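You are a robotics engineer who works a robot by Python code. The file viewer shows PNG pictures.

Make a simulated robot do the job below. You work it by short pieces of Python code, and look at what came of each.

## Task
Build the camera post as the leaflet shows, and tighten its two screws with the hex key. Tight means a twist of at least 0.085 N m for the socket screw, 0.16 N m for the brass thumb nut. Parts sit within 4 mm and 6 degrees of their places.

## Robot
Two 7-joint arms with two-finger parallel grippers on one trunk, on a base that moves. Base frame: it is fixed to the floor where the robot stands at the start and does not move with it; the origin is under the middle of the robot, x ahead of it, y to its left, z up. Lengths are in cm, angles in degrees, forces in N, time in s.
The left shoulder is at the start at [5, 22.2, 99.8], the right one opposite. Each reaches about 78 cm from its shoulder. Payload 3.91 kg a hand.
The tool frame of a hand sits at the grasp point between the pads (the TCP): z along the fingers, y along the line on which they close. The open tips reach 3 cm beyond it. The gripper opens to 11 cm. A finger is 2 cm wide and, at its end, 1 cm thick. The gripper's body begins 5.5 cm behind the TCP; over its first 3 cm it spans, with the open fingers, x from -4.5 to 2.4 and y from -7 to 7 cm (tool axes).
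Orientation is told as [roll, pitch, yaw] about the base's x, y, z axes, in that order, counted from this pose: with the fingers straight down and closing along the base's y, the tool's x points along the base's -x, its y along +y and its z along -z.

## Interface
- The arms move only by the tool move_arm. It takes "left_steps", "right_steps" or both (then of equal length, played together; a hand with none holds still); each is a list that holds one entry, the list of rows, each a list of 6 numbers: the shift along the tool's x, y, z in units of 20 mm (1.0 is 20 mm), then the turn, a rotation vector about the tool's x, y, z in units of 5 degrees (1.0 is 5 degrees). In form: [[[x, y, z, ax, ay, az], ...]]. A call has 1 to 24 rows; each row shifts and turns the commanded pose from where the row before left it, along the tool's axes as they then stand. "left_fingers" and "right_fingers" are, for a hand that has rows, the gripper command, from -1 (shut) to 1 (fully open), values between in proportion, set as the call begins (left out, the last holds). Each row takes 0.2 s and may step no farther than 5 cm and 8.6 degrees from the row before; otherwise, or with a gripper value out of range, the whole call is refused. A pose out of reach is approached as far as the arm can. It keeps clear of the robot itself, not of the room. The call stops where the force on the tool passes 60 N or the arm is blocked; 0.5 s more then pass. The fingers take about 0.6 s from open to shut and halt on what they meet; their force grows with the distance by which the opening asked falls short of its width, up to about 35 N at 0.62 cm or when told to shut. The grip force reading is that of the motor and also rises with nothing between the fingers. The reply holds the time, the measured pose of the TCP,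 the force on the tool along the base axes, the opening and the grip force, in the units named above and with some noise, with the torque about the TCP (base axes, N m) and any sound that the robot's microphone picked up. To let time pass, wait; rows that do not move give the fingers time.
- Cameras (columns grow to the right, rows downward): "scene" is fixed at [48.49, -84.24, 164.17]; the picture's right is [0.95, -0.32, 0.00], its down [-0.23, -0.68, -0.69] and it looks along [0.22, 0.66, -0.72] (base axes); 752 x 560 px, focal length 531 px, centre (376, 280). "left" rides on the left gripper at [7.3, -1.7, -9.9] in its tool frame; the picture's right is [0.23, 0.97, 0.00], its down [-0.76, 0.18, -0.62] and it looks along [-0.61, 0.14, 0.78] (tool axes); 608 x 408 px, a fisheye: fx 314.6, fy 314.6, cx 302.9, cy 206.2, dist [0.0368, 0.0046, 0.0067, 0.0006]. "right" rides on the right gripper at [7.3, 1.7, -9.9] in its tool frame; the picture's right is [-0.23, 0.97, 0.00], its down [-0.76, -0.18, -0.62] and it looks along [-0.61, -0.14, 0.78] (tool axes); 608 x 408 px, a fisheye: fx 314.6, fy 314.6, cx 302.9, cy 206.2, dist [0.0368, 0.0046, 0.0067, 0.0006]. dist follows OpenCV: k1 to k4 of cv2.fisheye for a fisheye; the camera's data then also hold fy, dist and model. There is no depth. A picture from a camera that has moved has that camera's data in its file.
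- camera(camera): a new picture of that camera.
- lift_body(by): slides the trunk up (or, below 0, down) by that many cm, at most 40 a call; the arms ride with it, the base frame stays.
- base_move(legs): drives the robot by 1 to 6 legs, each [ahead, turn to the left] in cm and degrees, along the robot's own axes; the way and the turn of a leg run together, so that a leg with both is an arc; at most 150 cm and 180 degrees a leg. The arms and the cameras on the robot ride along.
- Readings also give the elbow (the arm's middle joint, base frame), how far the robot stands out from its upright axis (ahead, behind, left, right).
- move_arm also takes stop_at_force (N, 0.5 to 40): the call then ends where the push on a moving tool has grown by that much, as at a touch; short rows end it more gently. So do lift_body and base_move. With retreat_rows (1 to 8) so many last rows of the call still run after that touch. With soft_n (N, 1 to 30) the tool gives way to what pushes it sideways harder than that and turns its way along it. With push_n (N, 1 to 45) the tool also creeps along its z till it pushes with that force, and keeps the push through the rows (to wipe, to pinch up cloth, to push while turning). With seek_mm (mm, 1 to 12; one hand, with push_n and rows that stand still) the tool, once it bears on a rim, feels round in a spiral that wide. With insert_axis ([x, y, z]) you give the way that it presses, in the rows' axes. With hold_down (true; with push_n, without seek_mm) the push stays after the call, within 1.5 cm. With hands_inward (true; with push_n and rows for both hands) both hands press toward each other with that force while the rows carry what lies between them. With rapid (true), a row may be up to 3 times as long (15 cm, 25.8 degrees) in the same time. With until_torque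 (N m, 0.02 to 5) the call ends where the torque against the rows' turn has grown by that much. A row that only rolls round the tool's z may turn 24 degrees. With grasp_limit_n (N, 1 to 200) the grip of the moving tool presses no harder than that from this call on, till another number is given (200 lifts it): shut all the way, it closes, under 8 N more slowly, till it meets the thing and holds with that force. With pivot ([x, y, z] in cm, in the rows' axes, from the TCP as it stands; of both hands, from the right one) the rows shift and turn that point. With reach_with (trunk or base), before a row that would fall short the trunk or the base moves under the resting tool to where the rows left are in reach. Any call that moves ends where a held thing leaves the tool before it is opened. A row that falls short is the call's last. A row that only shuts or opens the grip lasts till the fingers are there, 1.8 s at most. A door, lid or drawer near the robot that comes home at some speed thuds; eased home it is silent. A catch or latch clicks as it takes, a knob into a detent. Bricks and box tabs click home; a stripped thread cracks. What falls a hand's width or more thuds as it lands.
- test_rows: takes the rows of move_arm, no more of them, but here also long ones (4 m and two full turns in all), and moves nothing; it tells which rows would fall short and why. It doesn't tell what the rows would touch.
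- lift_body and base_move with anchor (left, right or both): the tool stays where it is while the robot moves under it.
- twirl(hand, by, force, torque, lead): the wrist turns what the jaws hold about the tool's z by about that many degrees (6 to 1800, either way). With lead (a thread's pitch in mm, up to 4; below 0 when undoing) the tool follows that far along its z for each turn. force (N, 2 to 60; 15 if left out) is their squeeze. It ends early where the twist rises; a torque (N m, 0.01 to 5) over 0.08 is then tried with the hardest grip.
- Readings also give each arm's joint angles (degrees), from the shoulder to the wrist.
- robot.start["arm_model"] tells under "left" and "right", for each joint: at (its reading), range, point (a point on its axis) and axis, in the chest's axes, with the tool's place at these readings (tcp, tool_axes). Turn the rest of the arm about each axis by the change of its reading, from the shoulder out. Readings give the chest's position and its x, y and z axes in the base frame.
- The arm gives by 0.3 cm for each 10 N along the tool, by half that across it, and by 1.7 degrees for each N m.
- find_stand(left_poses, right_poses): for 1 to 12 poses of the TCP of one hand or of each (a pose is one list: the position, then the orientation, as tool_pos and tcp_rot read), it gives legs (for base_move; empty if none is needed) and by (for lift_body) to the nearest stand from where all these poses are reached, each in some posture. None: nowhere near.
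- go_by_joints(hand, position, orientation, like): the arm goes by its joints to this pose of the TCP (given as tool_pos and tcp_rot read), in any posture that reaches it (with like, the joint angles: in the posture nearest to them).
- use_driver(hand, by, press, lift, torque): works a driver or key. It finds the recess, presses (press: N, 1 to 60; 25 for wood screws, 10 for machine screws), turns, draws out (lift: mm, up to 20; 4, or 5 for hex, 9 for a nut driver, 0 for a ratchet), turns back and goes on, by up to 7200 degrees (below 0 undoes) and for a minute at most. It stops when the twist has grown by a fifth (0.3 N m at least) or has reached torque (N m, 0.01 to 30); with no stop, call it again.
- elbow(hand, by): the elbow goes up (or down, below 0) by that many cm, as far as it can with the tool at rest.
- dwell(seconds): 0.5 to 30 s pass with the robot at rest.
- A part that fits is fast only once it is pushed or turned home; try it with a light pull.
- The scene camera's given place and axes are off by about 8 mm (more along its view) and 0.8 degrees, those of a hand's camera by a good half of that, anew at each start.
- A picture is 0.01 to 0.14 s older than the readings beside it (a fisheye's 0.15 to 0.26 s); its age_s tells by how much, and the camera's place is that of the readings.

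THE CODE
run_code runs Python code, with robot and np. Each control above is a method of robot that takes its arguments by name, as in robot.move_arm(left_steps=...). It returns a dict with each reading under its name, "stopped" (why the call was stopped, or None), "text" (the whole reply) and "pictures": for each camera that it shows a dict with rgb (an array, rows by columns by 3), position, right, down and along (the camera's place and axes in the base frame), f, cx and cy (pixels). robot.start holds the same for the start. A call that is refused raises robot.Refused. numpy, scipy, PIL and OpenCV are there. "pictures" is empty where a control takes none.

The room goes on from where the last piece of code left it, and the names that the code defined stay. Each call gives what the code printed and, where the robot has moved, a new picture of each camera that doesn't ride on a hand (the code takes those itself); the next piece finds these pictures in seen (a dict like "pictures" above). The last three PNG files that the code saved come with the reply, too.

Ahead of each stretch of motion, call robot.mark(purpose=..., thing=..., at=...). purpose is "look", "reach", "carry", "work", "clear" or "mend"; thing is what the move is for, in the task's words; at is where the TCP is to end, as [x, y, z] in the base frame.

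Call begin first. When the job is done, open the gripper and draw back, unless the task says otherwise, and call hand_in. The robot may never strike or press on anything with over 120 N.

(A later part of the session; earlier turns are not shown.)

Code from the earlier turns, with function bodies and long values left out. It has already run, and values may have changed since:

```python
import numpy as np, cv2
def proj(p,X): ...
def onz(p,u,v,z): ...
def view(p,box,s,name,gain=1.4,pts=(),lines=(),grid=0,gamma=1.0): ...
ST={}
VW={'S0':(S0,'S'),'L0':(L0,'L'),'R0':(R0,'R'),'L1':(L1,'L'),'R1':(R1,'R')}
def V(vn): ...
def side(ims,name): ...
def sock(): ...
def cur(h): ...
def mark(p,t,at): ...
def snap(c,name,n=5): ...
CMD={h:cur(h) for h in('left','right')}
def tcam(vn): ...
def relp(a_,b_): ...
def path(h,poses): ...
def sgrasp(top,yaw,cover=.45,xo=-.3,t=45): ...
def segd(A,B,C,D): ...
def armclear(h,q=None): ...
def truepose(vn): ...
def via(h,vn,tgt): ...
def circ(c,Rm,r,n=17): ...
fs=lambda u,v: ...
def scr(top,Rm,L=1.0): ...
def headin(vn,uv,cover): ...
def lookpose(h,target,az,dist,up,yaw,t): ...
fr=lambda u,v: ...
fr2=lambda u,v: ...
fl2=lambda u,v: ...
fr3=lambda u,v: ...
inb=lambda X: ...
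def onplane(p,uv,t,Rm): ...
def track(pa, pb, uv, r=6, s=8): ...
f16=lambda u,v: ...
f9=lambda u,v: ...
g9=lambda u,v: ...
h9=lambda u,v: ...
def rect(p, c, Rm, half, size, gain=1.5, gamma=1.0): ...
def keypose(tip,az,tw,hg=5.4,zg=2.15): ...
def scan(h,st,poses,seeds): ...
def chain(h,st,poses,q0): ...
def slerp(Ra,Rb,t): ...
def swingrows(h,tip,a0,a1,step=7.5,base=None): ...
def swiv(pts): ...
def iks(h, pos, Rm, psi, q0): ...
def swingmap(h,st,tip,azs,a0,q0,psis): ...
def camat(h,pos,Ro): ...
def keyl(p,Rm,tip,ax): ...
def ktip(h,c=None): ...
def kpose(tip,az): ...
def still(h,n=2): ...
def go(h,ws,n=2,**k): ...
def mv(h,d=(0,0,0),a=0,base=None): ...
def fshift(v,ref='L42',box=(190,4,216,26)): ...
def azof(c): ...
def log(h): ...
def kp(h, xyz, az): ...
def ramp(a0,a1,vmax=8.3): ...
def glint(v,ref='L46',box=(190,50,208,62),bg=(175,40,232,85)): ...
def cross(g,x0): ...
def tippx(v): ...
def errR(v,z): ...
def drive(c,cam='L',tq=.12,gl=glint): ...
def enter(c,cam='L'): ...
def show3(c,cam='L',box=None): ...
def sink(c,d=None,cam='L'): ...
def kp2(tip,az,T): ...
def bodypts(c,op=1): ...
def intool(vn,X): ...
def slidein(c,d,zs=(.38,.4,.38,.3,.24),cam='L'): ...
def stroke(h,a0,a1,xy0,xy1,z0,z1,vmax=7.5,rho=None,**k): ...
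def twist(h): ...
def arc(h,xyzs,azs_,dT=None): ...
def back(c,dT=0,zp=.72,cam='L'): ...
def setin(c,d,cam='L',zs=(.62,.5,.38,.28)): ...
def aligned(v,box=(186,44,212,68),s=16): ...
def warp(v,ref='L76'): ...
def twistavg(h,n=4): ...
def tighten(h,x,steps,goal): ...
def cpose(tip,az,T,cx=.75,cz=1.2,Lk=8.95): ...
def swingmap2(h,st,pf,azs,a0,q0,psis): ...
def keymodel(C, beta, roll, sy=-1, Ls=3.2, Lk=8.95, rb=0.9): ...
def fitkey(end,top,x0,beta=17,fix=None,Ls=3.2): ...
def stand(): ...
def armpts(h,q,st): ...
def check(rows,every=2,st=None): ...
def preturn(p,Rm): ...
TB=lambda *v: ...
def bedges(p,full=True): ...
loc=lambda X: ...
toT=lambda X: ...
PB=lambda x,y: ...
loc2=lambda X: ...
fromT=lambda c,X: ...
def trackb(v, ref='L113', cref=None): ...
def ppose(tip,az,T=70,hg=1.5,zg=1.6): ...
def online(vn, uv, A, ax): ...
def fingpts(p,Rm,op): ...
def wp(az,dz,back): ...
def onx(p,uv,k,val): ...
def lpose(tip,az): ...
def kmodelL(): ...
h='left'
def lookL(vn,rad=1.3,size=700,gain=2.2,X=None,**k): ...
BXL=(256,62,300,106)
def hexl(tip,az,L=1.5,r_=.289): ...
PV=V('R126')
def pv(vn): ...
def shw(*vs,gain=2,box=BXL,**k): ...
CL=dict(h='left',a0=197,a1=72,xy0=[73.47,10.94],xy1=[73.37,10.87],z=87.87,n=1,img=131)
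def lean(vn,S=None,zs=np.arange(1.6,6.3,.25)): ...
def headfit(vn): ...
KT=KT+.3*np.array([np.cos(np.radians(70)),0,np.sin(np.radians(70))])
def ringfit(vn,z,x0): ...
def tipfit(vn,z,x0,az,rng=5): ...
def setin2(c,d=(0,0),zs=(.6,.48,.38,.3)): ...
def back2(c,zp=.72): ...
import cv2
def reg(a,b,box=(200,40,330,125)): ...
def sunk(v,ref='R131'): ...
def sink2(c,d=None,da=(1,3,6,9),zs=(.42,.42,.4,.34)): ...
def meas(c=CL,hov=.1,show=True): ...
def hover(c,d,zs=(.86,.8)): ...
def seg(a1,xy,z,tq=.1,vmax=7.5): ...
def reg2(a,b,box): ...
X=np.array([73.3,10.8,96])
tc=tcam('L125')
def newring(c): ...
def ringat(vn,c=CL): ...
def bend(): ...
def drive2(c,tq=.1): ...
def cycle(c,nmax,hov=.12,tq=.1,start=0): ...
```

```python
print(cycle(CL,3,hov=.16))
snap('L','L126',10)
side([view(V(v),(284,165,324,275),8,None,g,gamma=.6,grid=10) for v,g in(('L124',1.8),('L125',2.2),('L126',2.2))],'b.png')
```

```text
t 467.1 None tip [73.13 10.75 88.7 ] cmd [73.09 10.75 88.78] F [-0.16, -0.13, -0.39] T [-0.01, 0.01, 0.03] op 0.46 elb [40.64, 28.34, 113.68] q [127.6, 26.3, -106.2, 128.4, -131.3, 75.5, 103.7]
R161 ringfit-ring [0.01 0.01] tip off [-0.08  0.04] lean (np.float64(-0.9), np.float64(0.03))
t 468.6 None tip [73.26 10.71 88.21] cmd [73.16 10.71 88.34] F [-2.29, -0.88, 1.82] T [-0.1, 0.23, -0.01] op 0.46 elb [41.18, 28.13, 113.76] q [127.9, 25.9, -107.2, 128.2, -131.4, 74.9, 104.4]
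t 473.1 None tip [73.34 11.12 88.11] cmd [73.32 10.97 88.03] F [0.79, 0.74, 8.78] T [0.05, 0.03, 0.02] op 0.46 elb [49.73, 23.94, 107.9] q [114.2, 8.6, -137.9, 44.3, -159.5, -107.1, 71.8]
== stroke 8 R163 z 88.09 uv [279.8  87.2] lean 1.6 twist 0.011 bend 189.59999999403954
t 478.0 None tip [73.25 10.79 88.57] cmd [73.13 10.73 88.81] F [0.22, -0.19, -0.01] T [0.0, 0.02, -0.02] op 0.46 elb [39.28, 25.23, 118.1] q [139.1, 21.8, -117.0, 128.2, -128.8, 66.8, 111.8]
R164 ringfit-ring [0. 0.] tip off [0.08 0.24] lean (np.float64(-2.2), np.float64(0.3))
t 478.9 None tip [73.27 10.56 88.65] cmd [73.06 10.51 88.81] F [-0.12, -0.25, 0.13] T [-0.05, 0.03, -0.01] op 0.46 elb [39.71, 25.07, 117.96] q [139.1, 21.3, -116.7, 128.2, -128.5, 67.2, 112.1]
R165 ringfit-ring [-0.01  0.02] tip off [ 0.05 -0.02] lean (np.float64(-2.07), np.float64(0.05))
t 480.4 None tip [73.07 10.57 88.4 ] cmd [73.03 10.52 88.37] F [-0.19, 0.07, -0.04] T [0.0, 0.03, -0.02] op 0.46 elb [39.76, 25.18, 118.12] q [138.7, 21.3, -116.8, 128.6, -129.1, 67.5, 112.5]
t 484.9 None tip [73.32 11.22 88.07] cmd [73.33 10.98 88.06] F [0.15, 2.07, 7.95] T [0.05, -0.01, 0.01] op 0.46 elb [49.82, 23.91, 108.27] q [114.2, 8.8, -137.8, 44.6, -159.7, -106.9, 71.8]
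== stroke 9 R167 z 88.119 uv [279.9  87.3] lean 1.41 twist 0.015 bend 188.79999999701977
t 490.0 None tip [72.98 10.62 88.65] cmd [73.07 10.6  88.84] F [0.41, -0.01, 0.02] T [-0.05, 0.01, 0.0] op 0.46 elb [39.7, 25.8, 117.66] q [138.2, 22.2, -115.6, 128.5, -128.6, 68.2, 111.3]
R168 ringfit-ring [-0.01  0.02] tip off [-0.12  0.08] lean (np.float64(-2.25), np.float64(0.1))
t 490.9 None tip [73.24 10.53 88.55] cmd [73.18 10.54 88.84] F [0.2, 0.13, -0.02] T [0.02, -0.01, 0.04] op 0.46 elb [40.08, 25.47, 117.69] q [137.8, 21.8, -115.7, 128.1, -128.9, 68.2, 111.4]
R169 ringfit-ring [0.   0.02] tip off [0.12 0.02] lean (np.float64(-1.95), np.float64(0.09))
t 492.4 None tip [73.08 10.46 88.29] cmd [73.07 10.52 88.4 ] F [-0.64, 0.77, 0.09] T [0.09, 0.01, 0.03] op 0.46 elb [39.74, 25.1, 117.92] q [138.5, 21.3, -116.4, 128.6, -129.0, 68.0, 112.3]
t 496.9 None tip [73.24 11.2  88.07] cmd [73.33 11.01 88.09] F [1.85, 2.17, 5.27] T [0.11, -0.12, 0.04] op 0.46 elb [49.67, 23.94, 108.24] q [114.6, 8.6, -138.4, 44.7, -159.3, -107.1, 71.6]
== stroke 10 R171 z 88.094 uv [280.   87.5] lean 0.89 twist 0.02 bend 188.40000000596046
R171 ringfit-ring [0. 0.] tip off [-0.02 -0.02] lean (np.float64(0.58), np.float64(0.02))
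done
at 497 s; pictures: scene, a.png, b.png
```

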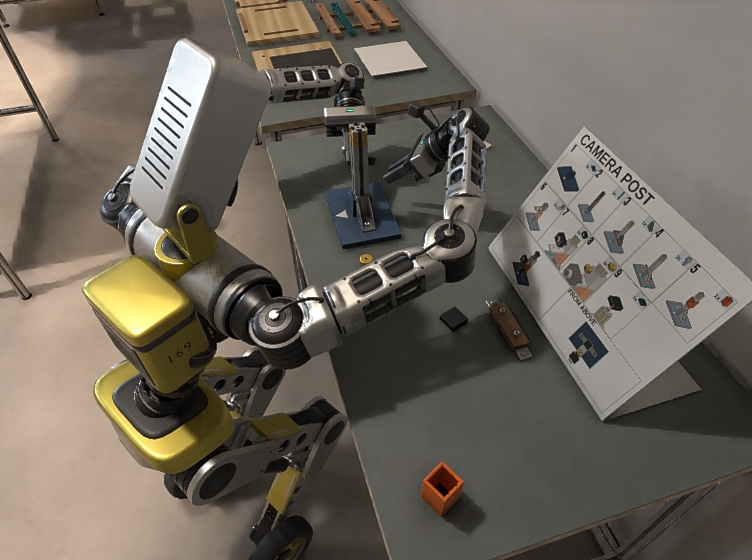

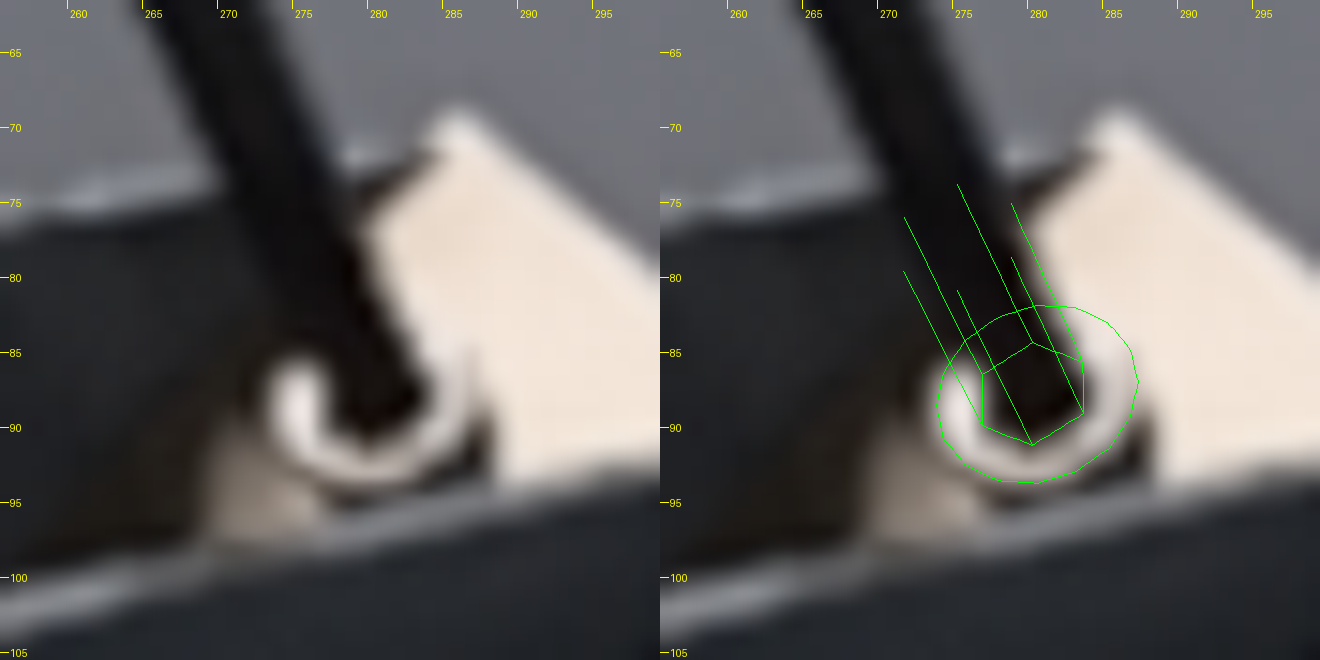

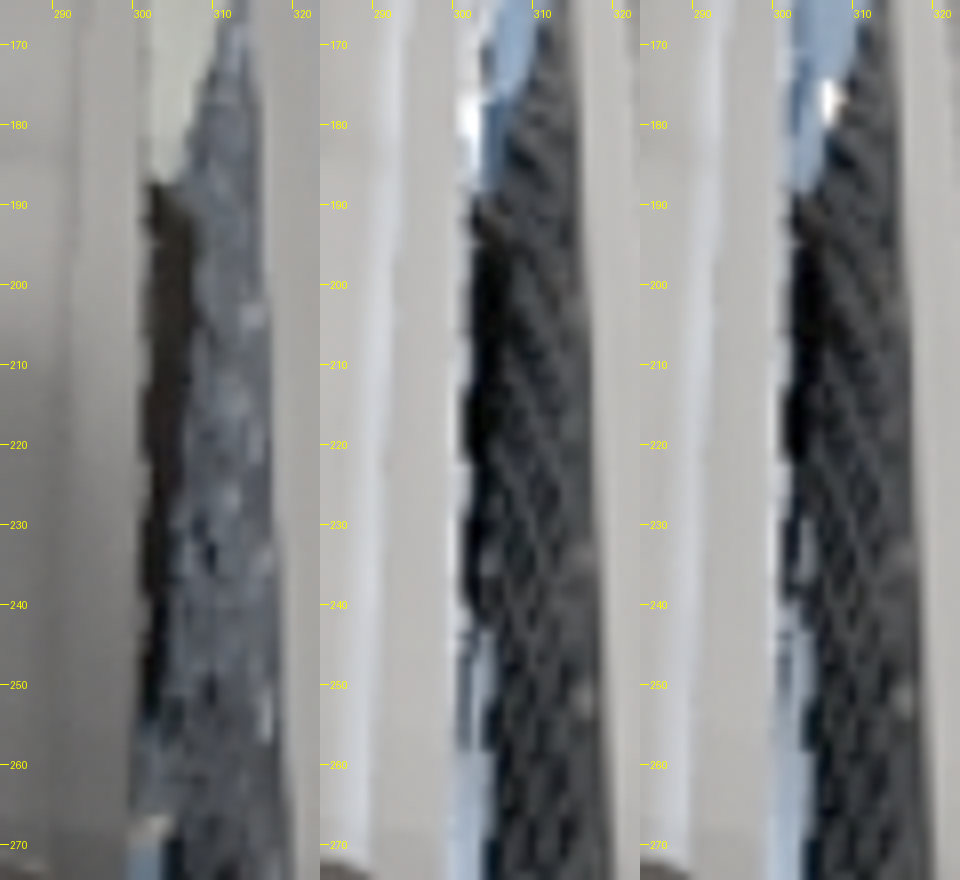

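```python
Tn=np.radians(66.7);KT=KT+.3*np.array([np.cos(Tn),0,np.sin(Tn)]);print(KT,ktip(h,CMD[h]))
CL.update(xy0=[73.34,10.63],xym=[73.32,10.78],xy1=[73.30,10.79],z=88.08,dT=-1.5)
def back2(c,zp=.72):
    z=c['z'];a0=c['a0'];t0=ktip(h,CMD[h]);a1=azof(CMD[h])%360;x1=t0[:2];x0=np.array(c['xy0']);dT=c.pop('dT',0)
    az_=ramp(a1+2,a0+1.5);n=len(az_);t=(az_-a1)/(a0+1.5-a1)
    xs=[list(x1)+[z+.45],list(x1)+[z+1.0]]+[list(x1+(x0-x1)*u)+[z+zz] for u,zz in zip(t,[1.3]*(n-2)+[1.2,1.05])]+[list(x0)+[z+zz] for zz in(zp+.2,zp+.08,zp)]
    r=go(h,arc(h,xs,[a1+1,a1+2]+list(az_)+[a0+.3,a0-.7,a0-1.5],[0,0]+list(dT*t)+[dT]*3),n=2)
    c['img']+=1;snap('R','R%d'%c['img'],5);snap('L','Lb',2);return r
def cycle(c,nmax,hov=.12,tq=.1,start=0,zp=.62):
    for k in range(nmax):
        x0=np.array(c['xy0'])
        if not(start and k==0): back2(c,zp=zp)
        o=meas(c,hov=hov)
        if np.linalg.norm(o)>.16:
            if np.linalg.norm(o)>.4: print('look');return 'far'
            hover(c,-o*.75,zs=(zp+.04,zp));o=meas(c,hov=hov)
            if np.linalg.norm(o)>.16: print('look');return 'far'
        d=-o*(np.linalg.norm(o)>.04)*.7
        zs=np.array((0,-.14,-.26,-.36,-.44) if np.any(d) else (-.14,-.26,-.36,-.44))+zp
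        ok=setin2(c,d,zs)
        if not ok and ktip(h)[2]>c['z']+zp-.36:
            o=meas(c,hov=0)
            if np.linalg.norm(o)>.1: print('on rim');return 'rim'
            if not sink2(c,zs=np.array((-.3,-.3,-.32,-.38))+zp): meas(c,hov=0);print('not in');return 'notin'
        elif not ok and ST[h+'_mean force'][2]>4.5: meas(c,hov=0);print('unsure');return 'unsure'
        c['xy0']=list(.4*x0+.6*ktip(h,CMD[h])[:2])
        ok=drive2(c,tq)
        if not ok: meas(c,hov=0);return 'torque'
    meas(c,hov=0);return 'done'
print(cycle(CL,3,hov=.16))
snap('L','L127',10)
side([view(V(v),(284,165,324,275),7.4,None,g,gamma=.6,grid=10) for v,g in(('L126',2.2),('L127',2.2))]+[view(V('Lb'),(0,0,608,408),2,None,1.2)],'b.png')
```

```text
[-7.94  0.    5.42] [73.25 10.72 88.09]
t 501.8 None tip [73.31 10.6  88.54] cmd [73.34 10.63 88.7 ] F [-0.13, -0.27, -0.36] T [0.01, 0.01, 0.0] op 0.46 elb [39.16, 24.54, 118.85] q [141.3, 20.6, -118.2, 127.3, -125.9, 64.5, 111.9]
R172 ringfit-ring [0.01 0.01] tip off [-0.05 -0.02] lean (np.float64(-1.56), np.float64(0.04))
t 503.3 None tip [73.4  10.59 88.16] cmd [73.37 10.64 88.26] F [0.84, 0.79, -0.03] T [0.05, -0.02, 0.04] op 0.46 elb [39.57, 24.2, 118.91] q [140.7, 20.3, -118.4, 127.5, -126.7, 64.9, 112.6]
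t 507.8 None tip [73.01 11.22 88.02] cmd [73.3  10.79 88.05] F [1.48, 2.17, 6.77] T [0.12, -0.1, 0.04] op 0.47 elb [49.59, 24.04, 108.62] q [115.7, 9.4, -137.9, 46.9, -161.2, -105.2, 71.5]
== stroke 11 R174 z 88.085 uv [280.   87.5] lean 0.13 twist 0.025 bend 187.40000000596046
t 512.7 None tip [73.45 10.71 88.55] cmd [73.36 10.64 88.71] F [-0.11, -0.27, -0.43] T [-0.02, -0.01, 0.02] op 0.46 elb [39.14, 24.46, 118.82] q [140.8, 20.7, -117.9, 127.4, -126.1, 65.1, 111.8]
R175 ringfit-ring [0.03 0.01] tip off [0.05 0.15] lean (np.float64(-1.99), np.float64(0.18))
t 514.2 None tip [73.21 10.42 88.1 ] cmd [73.33 10.53 88.27] F [-0.43, -0.16, -0.2] T [-0.02, 0.05, -0.04] op 0.46 elb [39.74, 24.48, 118.47] q [140.2, 20.4, -117.9, 127.8, -126.8, 65.6, 112.6]
t 518.7 None tip [73.26 11.07 87.97] cmd [73.32 10.82 88.06] F [1.53, 1.33, 6.11] T [0.05, -0.12, -0.03] op 0.46 elb [49.61, 24.07, 108.7] q [115.0, 9.0, -137.4, 45.8, -161.2, -105.6, 72.2]
== stroke 12 R177 z 88.078 uv [280.1  87.7] lean -0.66 twist -0.048 bend 187.20000000298023
t 523.6 None tip [73.2  10.52 88.45] cmd [73.34 10.57 88.7 ] F [-0.06, 0.2, 0.2] T [-0.03, 0.0, 0.01] op 0.46 elb [38.96, 24.14, 119.21] q [141.6, 20.4, -118.4, 127.5, -125.7, 64.4, 112.3]
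R178 ringfit-ring [-0.05  0.03] tip off [-0.14 -0.09] lean (np.float64(-0.38), np.float64(-0.14))
t 524.5 None tip [73.44 10.65 88.69] cmd [73.44 10.64 88.7 ] F [-0.62, 0.11, 0.05] T [0.0, 0.03, -0.01] op 0.46 elb [38.96, 24.21, 118.66] q [141.5, 20.6, -118.5, 127.1, -125.7, 64.2, 111.9]
R179 ringfit-ring [0.03 0.02] tip off [0.03 0.06] lean (np.float64(-0.66), np.float64(0.11))
t 526.1 None tip [73.49 10.55 88.19] cmd [73.42 10.6  88.26] F [-1.57, 0.81, 1.13] T [0.09, 0.11, 0.01] op 0.46 elb [39.17, 23.89, 119.18] q [141.6, 19.8, -119.0, 127.3, -125.9, 64.1, 112.7]
t 530.5 None tip [73.19 11.11 87.97] cmd [73.35 10.84 88.05] F [1.01, 2.29, 5.46] T [0.16, -0.04, 0.02] op 0.46 elb [49.86, 23.92, 108.48] q [115.2, 8.7, -138.0, 45.7, -160.7, -106.1, 71.5]
== stroke 13 R181 z 88.057 uv [280.2  87.8] lean -0.68 twist 0.013 bend 186.69999998807907
R181 ringfit-ring [0. 0.] tip off [ 0.   -0.03] lean (np.float64(-0.46), np.float64(-0.04))
done
at 531 s; pictures: scene, a.png, b.png
```

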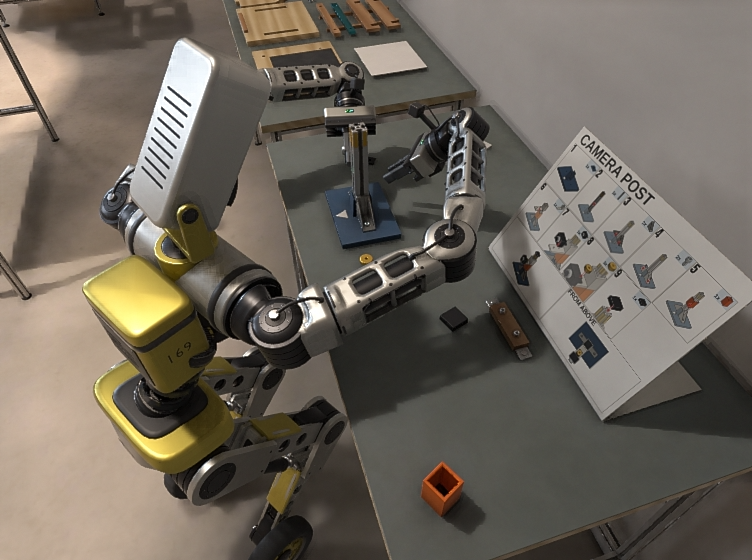

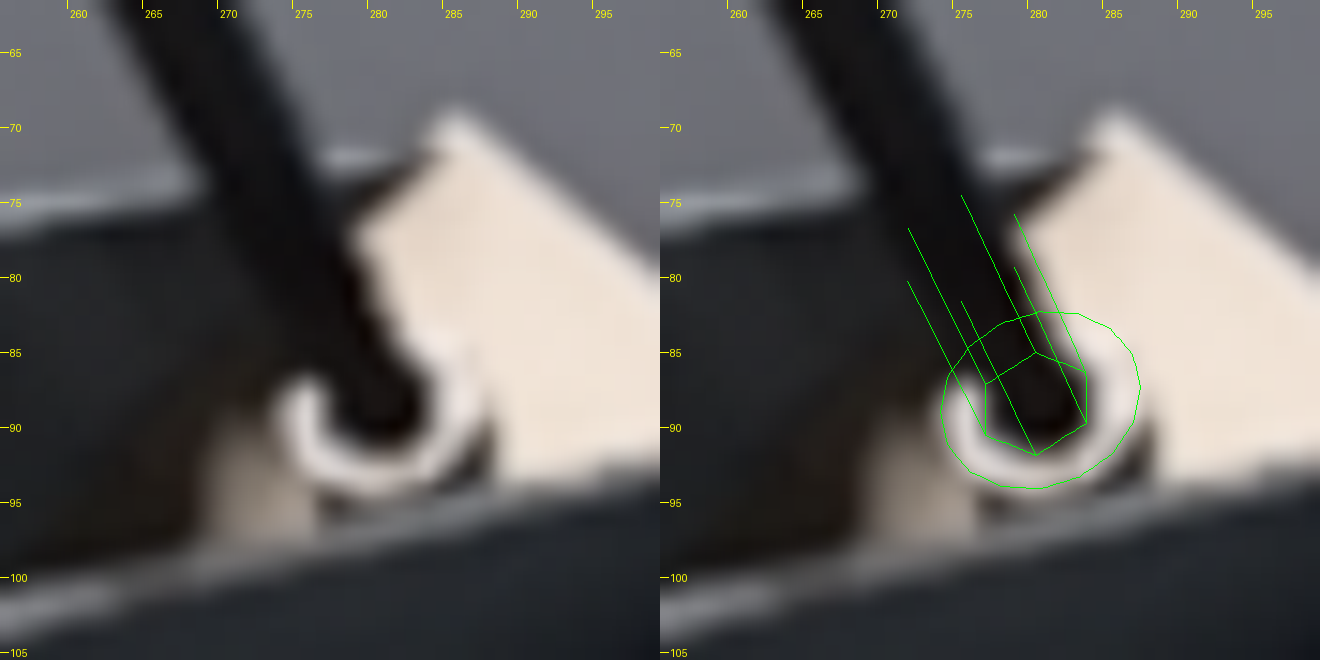

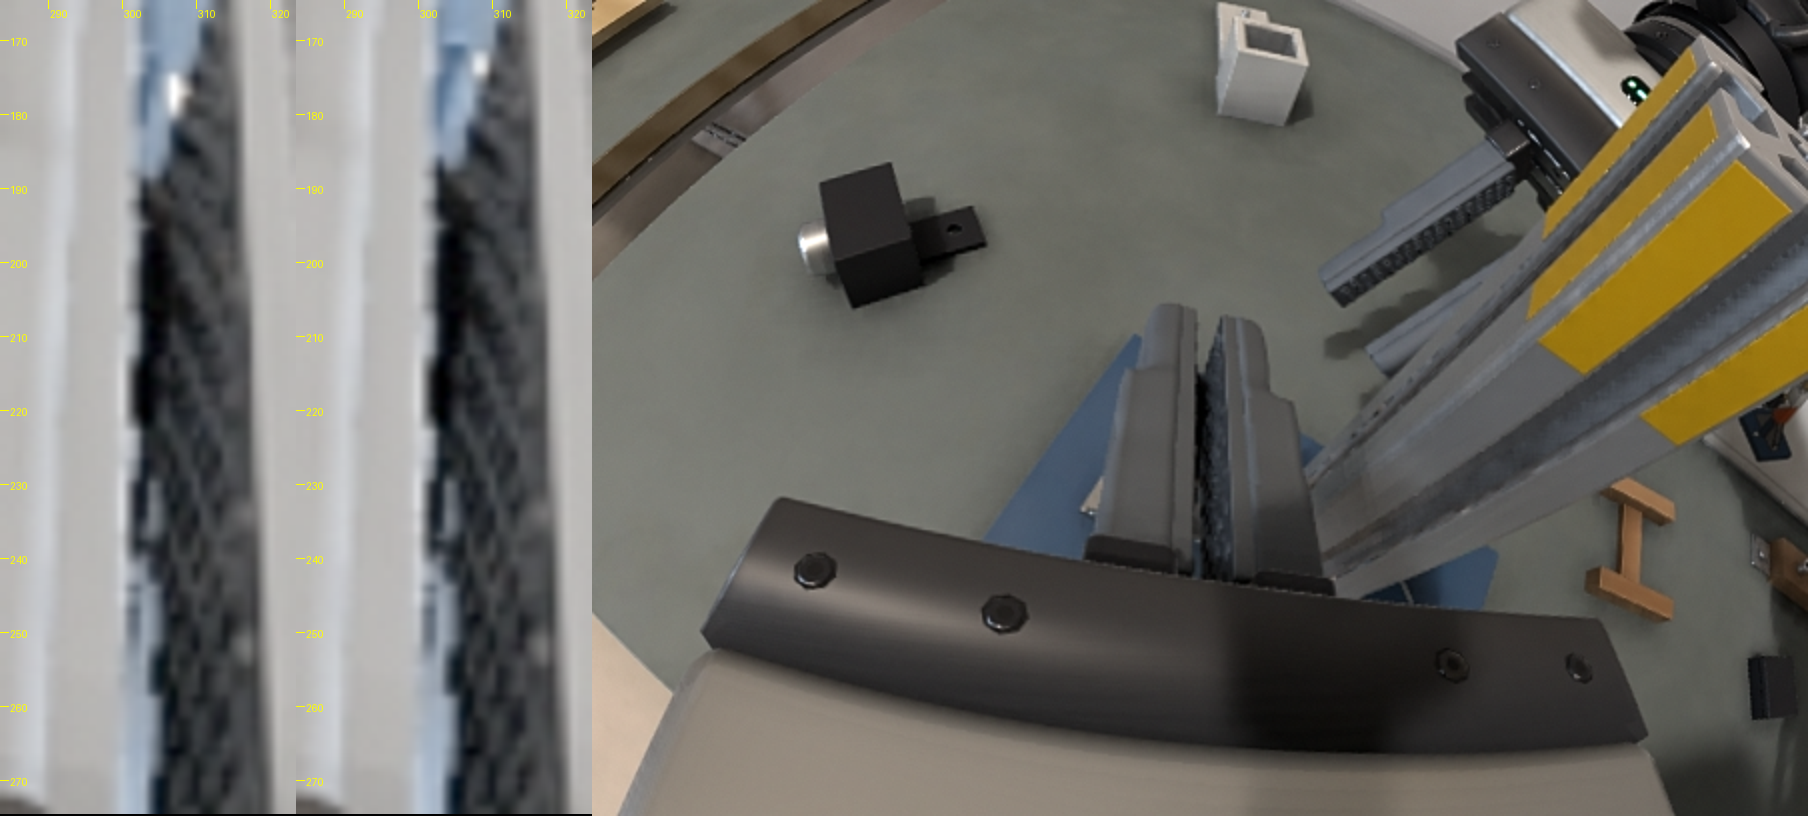

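```python
def drive2(c,tq=.1):
    a=azof(CMD[h])%360;x0=ktip(h,CMD[h]);z=c['z'];a1=c['a1'];az_=ramp(a,a1,c.get('v',5.6));t=(az_-a)/(a1-a)
    u=np.clip(t*4,0,1)[:,None];xy=x0[:2]*(1-u)+u*(np.array(c['xym'])+(np.array(c['xy1'])-c['xym'])*np.clip((t[:,None]-.25)/.75,0,1))
    zz=z+.02-.05*t+(x0[2]-z)*np.clip(1-t*8,0,1)
    r=go(h,arc(h,np.c_[xy,zz],az_),n=2,until_torque=tq);c['n']+=1;c['img']+=1;vn='R%d'%c['img'];snap('R',vn,5)
    if r['stopped']: print('stopped at az',azof(cur(h)),vn);return False
    F=np.array(r[h+'_mean force']);c['z']=z-.03+np.clip((F[2]-5)*.02,-.05,.06);c['xy1']=list(np.array(c['xy1'])+.015*F[:2]);c['zh']-=.025;newring(c)
    print('== stroke',c['n'],vn,'z',round(c['z'],3),'uv',np.round(c['uv'],1),'lean',lean(vn)[0],'twist',twist(h),'bend',bend());return True
CL.update(v=6.0,z=88.02,zh=87.74,xy0=[73.40,10.6])
res=cycle(CL,1,hov=.16,tq=.08);print(res)
if res=='done':
    CL['v']=4.2;print(cycle(CL,1,hov=.16,tq=.07))
```

```text
t 535.4 None tip [73.29 10.45 88.26] cmd [73.4  10.6  88.64] F [-0.14, -0.08, -0.04] T [0.0, 0.01, 0.01] op 0.46 elb [39.35, 24.75, 118.42] q [139.9, 20.9, -117.3, 127.1, -126.0, 65.3, 111.0]
R182 ringfit-ring [0.01 0.01] tip off [ 0.09 -0.04] lean (np.float64(-0.51), np.float64(-0.01))
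t 536.9 None tip [73.25 10.7  87.81] cmd [73.34 10.63 88.2 ] F [0.94, 0.71, 1.22] T [0.04, -0.09, 0.04] op 0.46 elb [39.8, 24.85, 118.16] q [139.4, 20.9, -117.5, 127.7, -127.1, 65.9, 112.0]
t 541.8 None tip [73.28 11.06 87.96] cmd [73.36 10.88 87.99] F [1.53, 3.0, 4.0] T [0.19, -0.1, 0.0] op 0.46 elb [49.71, 23.72, 108.13] q [115.0, 8.7, -138.3, 45.5, -160.4, -106.1, 71.6]
== stroke 14 R184 z 87.97 uv [280.2  88.1] lean -0.4 twist -0.012 bend 186.20000000298023
R184 ringfit-ring [0. 0.] tip off [ 0.   -0.02] lean (np.float64(-0.23), np.float64(-0.03))
done
t 546.7 None tip [73.25 10.58 88.56] cmd [73.36 10.62 88.59] F [-0.14, -0.02, -0.06] T [0.03, -0.03, -0.02] op 0.46 elb [39.27, 24.63, 118.57] q [140.4, 21.3, -117.5, 127.6, -126.1, 65.0, 111.3]
R185 ringfit-ring [-0.02  0.02] tip off [-0.11 -0.04] lean (np.float64(0.15), np.float64(-0.09))
t 548.2 None tip [73.38 10.75 87.87] cmd [73.44 10.65 88.15] F [-0.66, 0.31, 0.9] T [0.01, 0.07, -0.04] op 0.46 elb [39.37, 24.77, 118.46] q [139.6, 21.0, -117.8, 127.6, -126.9, 65.2, 111.7]
t 555.4 None tip [73.35 10.96 87.9 ] cmd [73.38 10.92 87.94] F [0.8, 0.52, 4.05] T [0.0, -0.07, 0.02] op 0.46 elb [49.67, 23.83, 108.39] q [114.8, 8.5, -138.3, 45.2, -160.4, -106.3, 71.4]
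== stroke 15 R187 z 87.921 uv [280.8  88.3] lean -0.74 twist 0.009 bend 185.30000001192093
R187 ringfit-ring [0. 0.] tip off [-0.03 -0.06] lean (np.float64(-0.41), np.float64(-0.07))
done
at 555 s; pictures: scene, a.png
```

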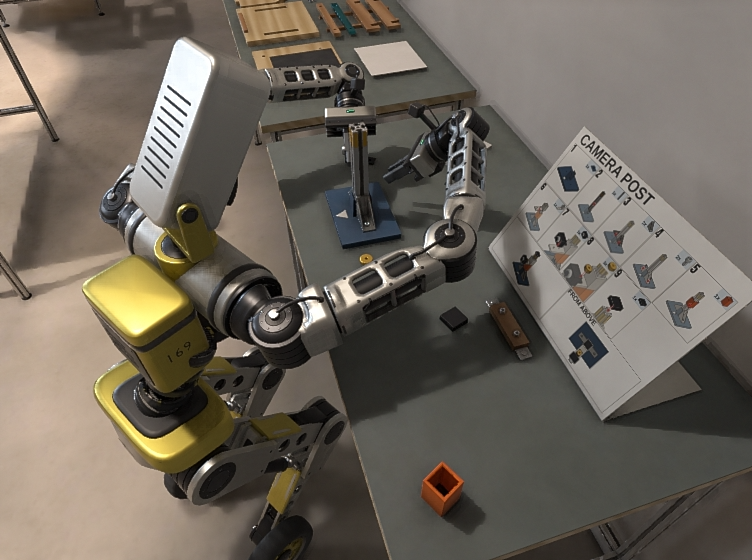

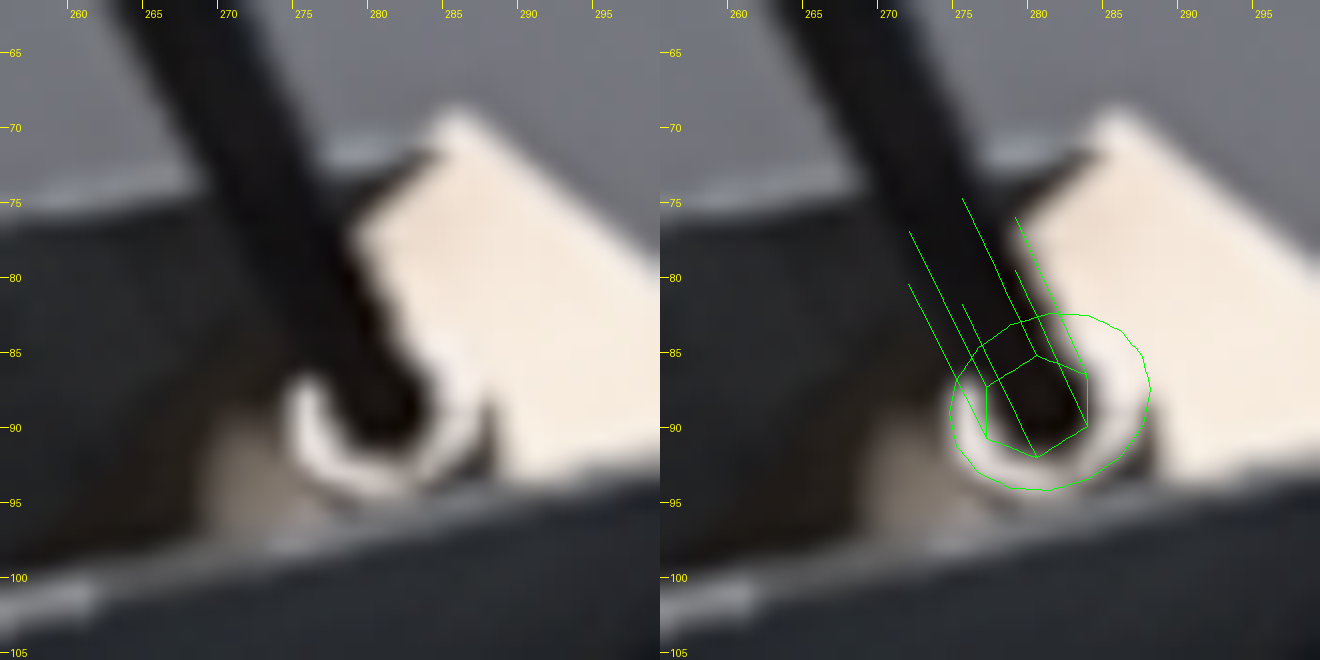

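```python
CL['uv']=[280.45,88.3]
def newring(c): c['uv']=[c['uv'][0]+.08,c['uv'][1]+.2]
print(cycle(CL,1,hov=.16,tq=.07))
```

```text
t 560.3 None tip [73.26 10.49 88.46] cmd [73.41 10.64 88.54] F [0.0, -0.02, 0.78] T [0.06, -0.01, 0.01] op 0.46 elb [39.55, 24.74, 117.98] q [139.9, 21.0, -117.2, 127.4, -126.2, 65.6, 111.3]
R188 ringfit-ring [0.   0.03] tip off [-0.03 -0.02] lean (np.float64(-0.59), np.float64(-0.01))
t 561.6 None tip [73.24 10.67 87.88] cmd [73.41 10.64 88.1 ] F [-0.43, -0.34, 1.87] T [0.02, -0.03, -0.01] op 0.46 elb [39.69, 24.84, 118.24] q [139.2, 20.9, -117.5, 127.8, -127.4, 66.0, 112.1]
t 568.2 stopped in row 11 (left hand): the torque grew by the amount asked; the commanded pose is now the measured one tip [73.32 10.94 87.97] cmd [73.32 10.94 87.97] F None T [-0.02, -0.02, 0.02] op 0.46 elb [45.75, 26.26, 111.42] q [122.6, 16.4, -140.8, 63.2, -157.7, -88.5, 73.6]
stopped at az 88.93021102885182 R190
R190 ringfit-ring [0.06 0.02] tip off [ 0.03 -0.04] lean (np.float64(-1.0), np.float64(-0.0))
torque
at 568 s; pictures: scene, a.png
```

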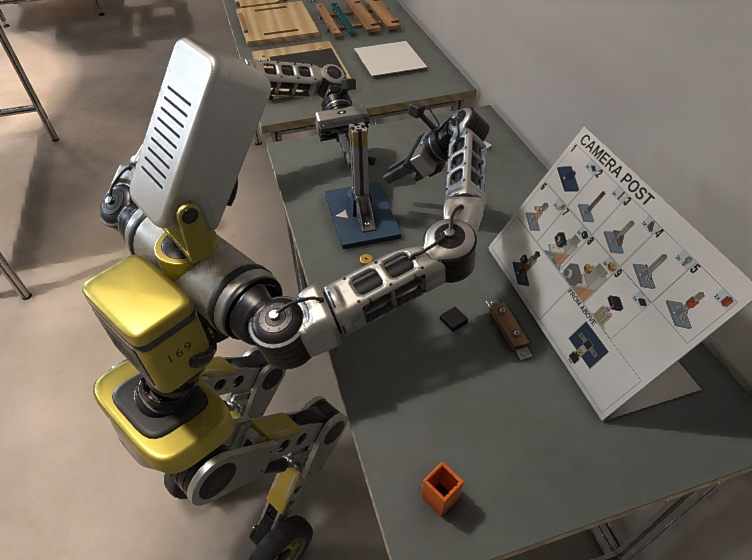

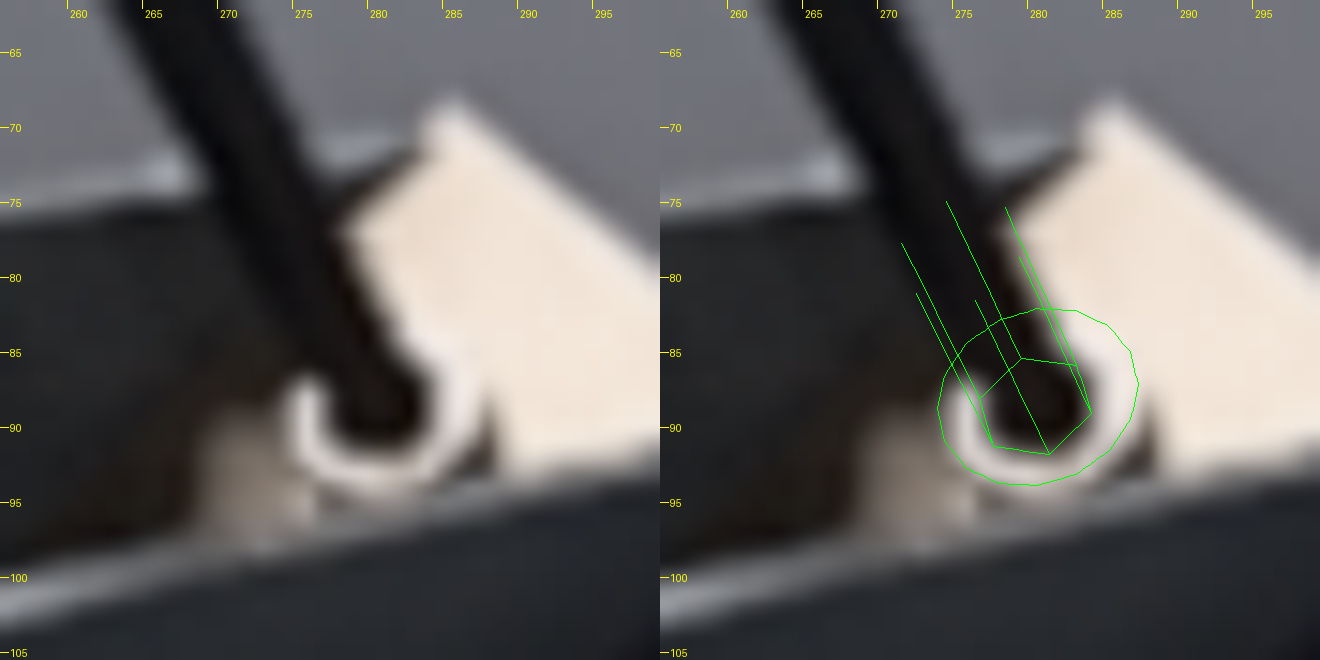

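```python
print(ST['text'][:600])
mark('work','socket screw',CMD[h][0])
X=np.array([73.35,10.92,87.86]);TL=[]
def tstep(s,n=2):
    global X
    a=azof(CMD[h])%360
    r=go(h,arc(h,[X]*2,[a-s/2,a-s]),n=2);t1=twist(h)
    tw,F=twistavg(h,n) if n else (t1,np.array(r[h+'_mean force']));tw=(n*tw+t1)/(n+1);TL.append((a-s,azof(cur(h))%360,tw));print('   cmd az',round(a-s,1),'twist',round(tw,3))
    X=X+[.015*F[0],.015*F[1],.012*(F[2]-5)];return tw
tw=tstep(3,1)
if tw<.09: tw=tstep(2.5,1)
```

```text
time: 568.2
left_tool_pos: [73.33, 12.55, 97.45]
left_tcp_rot: [-0.3, 65.3, 88.6]
left_wrist_force: [0.6, -0.4, 0.4]
left_ft_torque: [-0.02, -0.02, 0.02]
left_opening: 0.46
left_grasp_force: 34.8
left_joint angles: [122.6, 16.4, -140.8, 63.2, -157.7, -88.5, 73.6]
left_elbow: [45.75, 26.26, 111.42]
right_tool_pos: [81.85, 5.6, 95.49]
right_tcp_rot: [0.0, 47.3, -38.0]
right_wrist_force: [-0.4, -0.4, -0.1]
right_ft_torque: [0.04, -0.03, 0.0]
right_opening: 2.02
right_grasp_force: 0.1
right_joint angles: [100.9, 26.0, -87.3, 59.5, -39.3, 89.1, -73.6]
right_elbow: [78.6, -27.59, 102.38]
left joints
t 569.1 None tip [73.34 10.94 87.93] cmd [73.35 10.92 87.86] F [0.47, 1.83, 4.91] T [0.05, 0.04, 0.11] op 0.46 elb [46.81, 25.84, 110.77] q [120.7, 14.7, -140.2, 59.1, -158.3, -92.5, 73.2]
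twist 0.06 [0.06] F [0.1 1.7 4.5] T [0.06 0.03 0.06] az 85.9
   cmd az 85.9 twist 0.082
t 570.5 None tip [73.35 10.91 87.94] cmd [73.35 10.95 87.85] F [1.04, 0.82, 4.04] T [-0.09, -0.04, 0.13] op 0.46 elb [46.98, 25.31, 110.35] q [119.7, 13.5, -139.8, 56.6, -158.8, -95.2, 72.5]
twist 0.055 [0.06] F [1.  0.7 4.4] T [-0.1  -0.1   0.07] az 83.6
   cmd az 83.4 twist 0.084
at 571 s; pictures: scene
```

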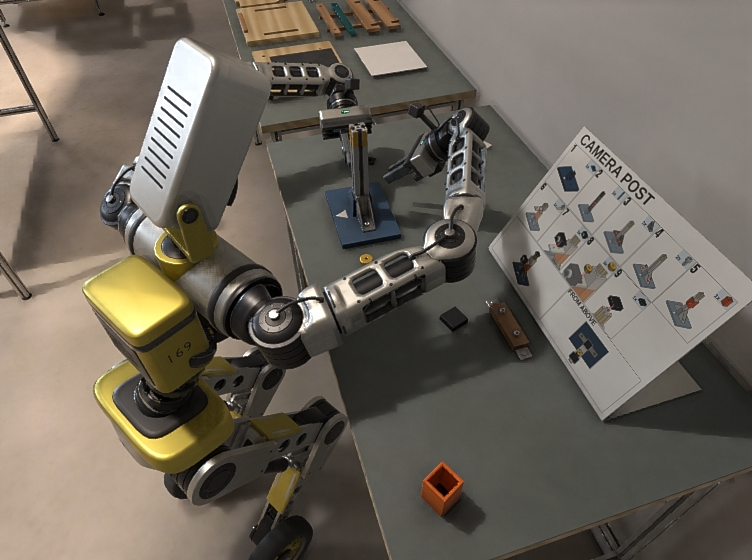

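```python
tw=tstep(4,1)
if tw<.125: tw=tstep(4,1)
```

```text
t 572.0 None tip [73.34 10.88 87.9 ] cmd [73.37 10.96 87.85] F [0.66, 0.79, 3.9] T [-0.13, -0.04, 0.09] op 0.46 elb [48.44, 24.94, 109.3] q [117.2, 11.0, -139.0, 50.8, -159.5, -100.8, 72.2]
twist 0.037 [0.04] F [0.8 0.1 3.8] T [-0.11 -0.04  0.05] az 79.5
   cmd az 79.4 twist 0.059
t 573.4 None tip [73.49 10.9  87.9 ] cmd [73.38 10.96 87.83] F [0.14, 0.42, 5.01] T [-0.03, 0.06, 0.12] op 0.46 elb [50.23, 23.69, 108.27] q [114.3, 8.0, -138.2, 43.9, -160.2, -106.9, 71.5]
twist 0.077 [0.08] F [-0.2  1.   5. ] T [-0.03  0.06  0.07] az 75.5
   cmd az 75.4 twist 0.098
at 574 s; pictures: scene
```

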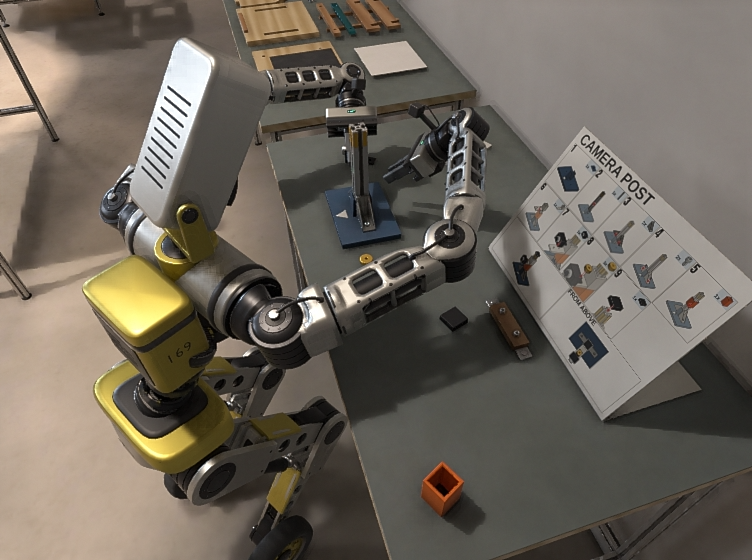

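```python
snap('R','R191',8);snap('S','S191',6);snap('L','L128',8);CL['img']=191
for v in('R187','R190','R191'):print(v,reg('R133',v))
a=VW['R190'][0]['f32'];b=VW['R191'][0]['f32']
side([view(V('R190'),(130,0,430,260),3,None,1.3),view(V('R191'),(130,0,430,260),3,None,1.3)],'a.png')
side([view(pv(v),BXL,13,None,1,gamma=.75,grid=5) for v in('R187','R190','R191')],'b.png')
side([view(V(v),(320,150,420,270),7,None,1.5) for v in('S126','S191')]+[view(V(v),(284,165,324,275),7.4,None,g,gamma=.6,grid=10) for v,g in(('L127',2.2),('L128',2.2))],'c.png')
```

```text
R187 [ 0.67 -0.04]
R190 [ 0.25 -0.4 ]
R191 [ 0.41 -0.14]
at 574 s; pictures: a.png, b.png, c.png
```

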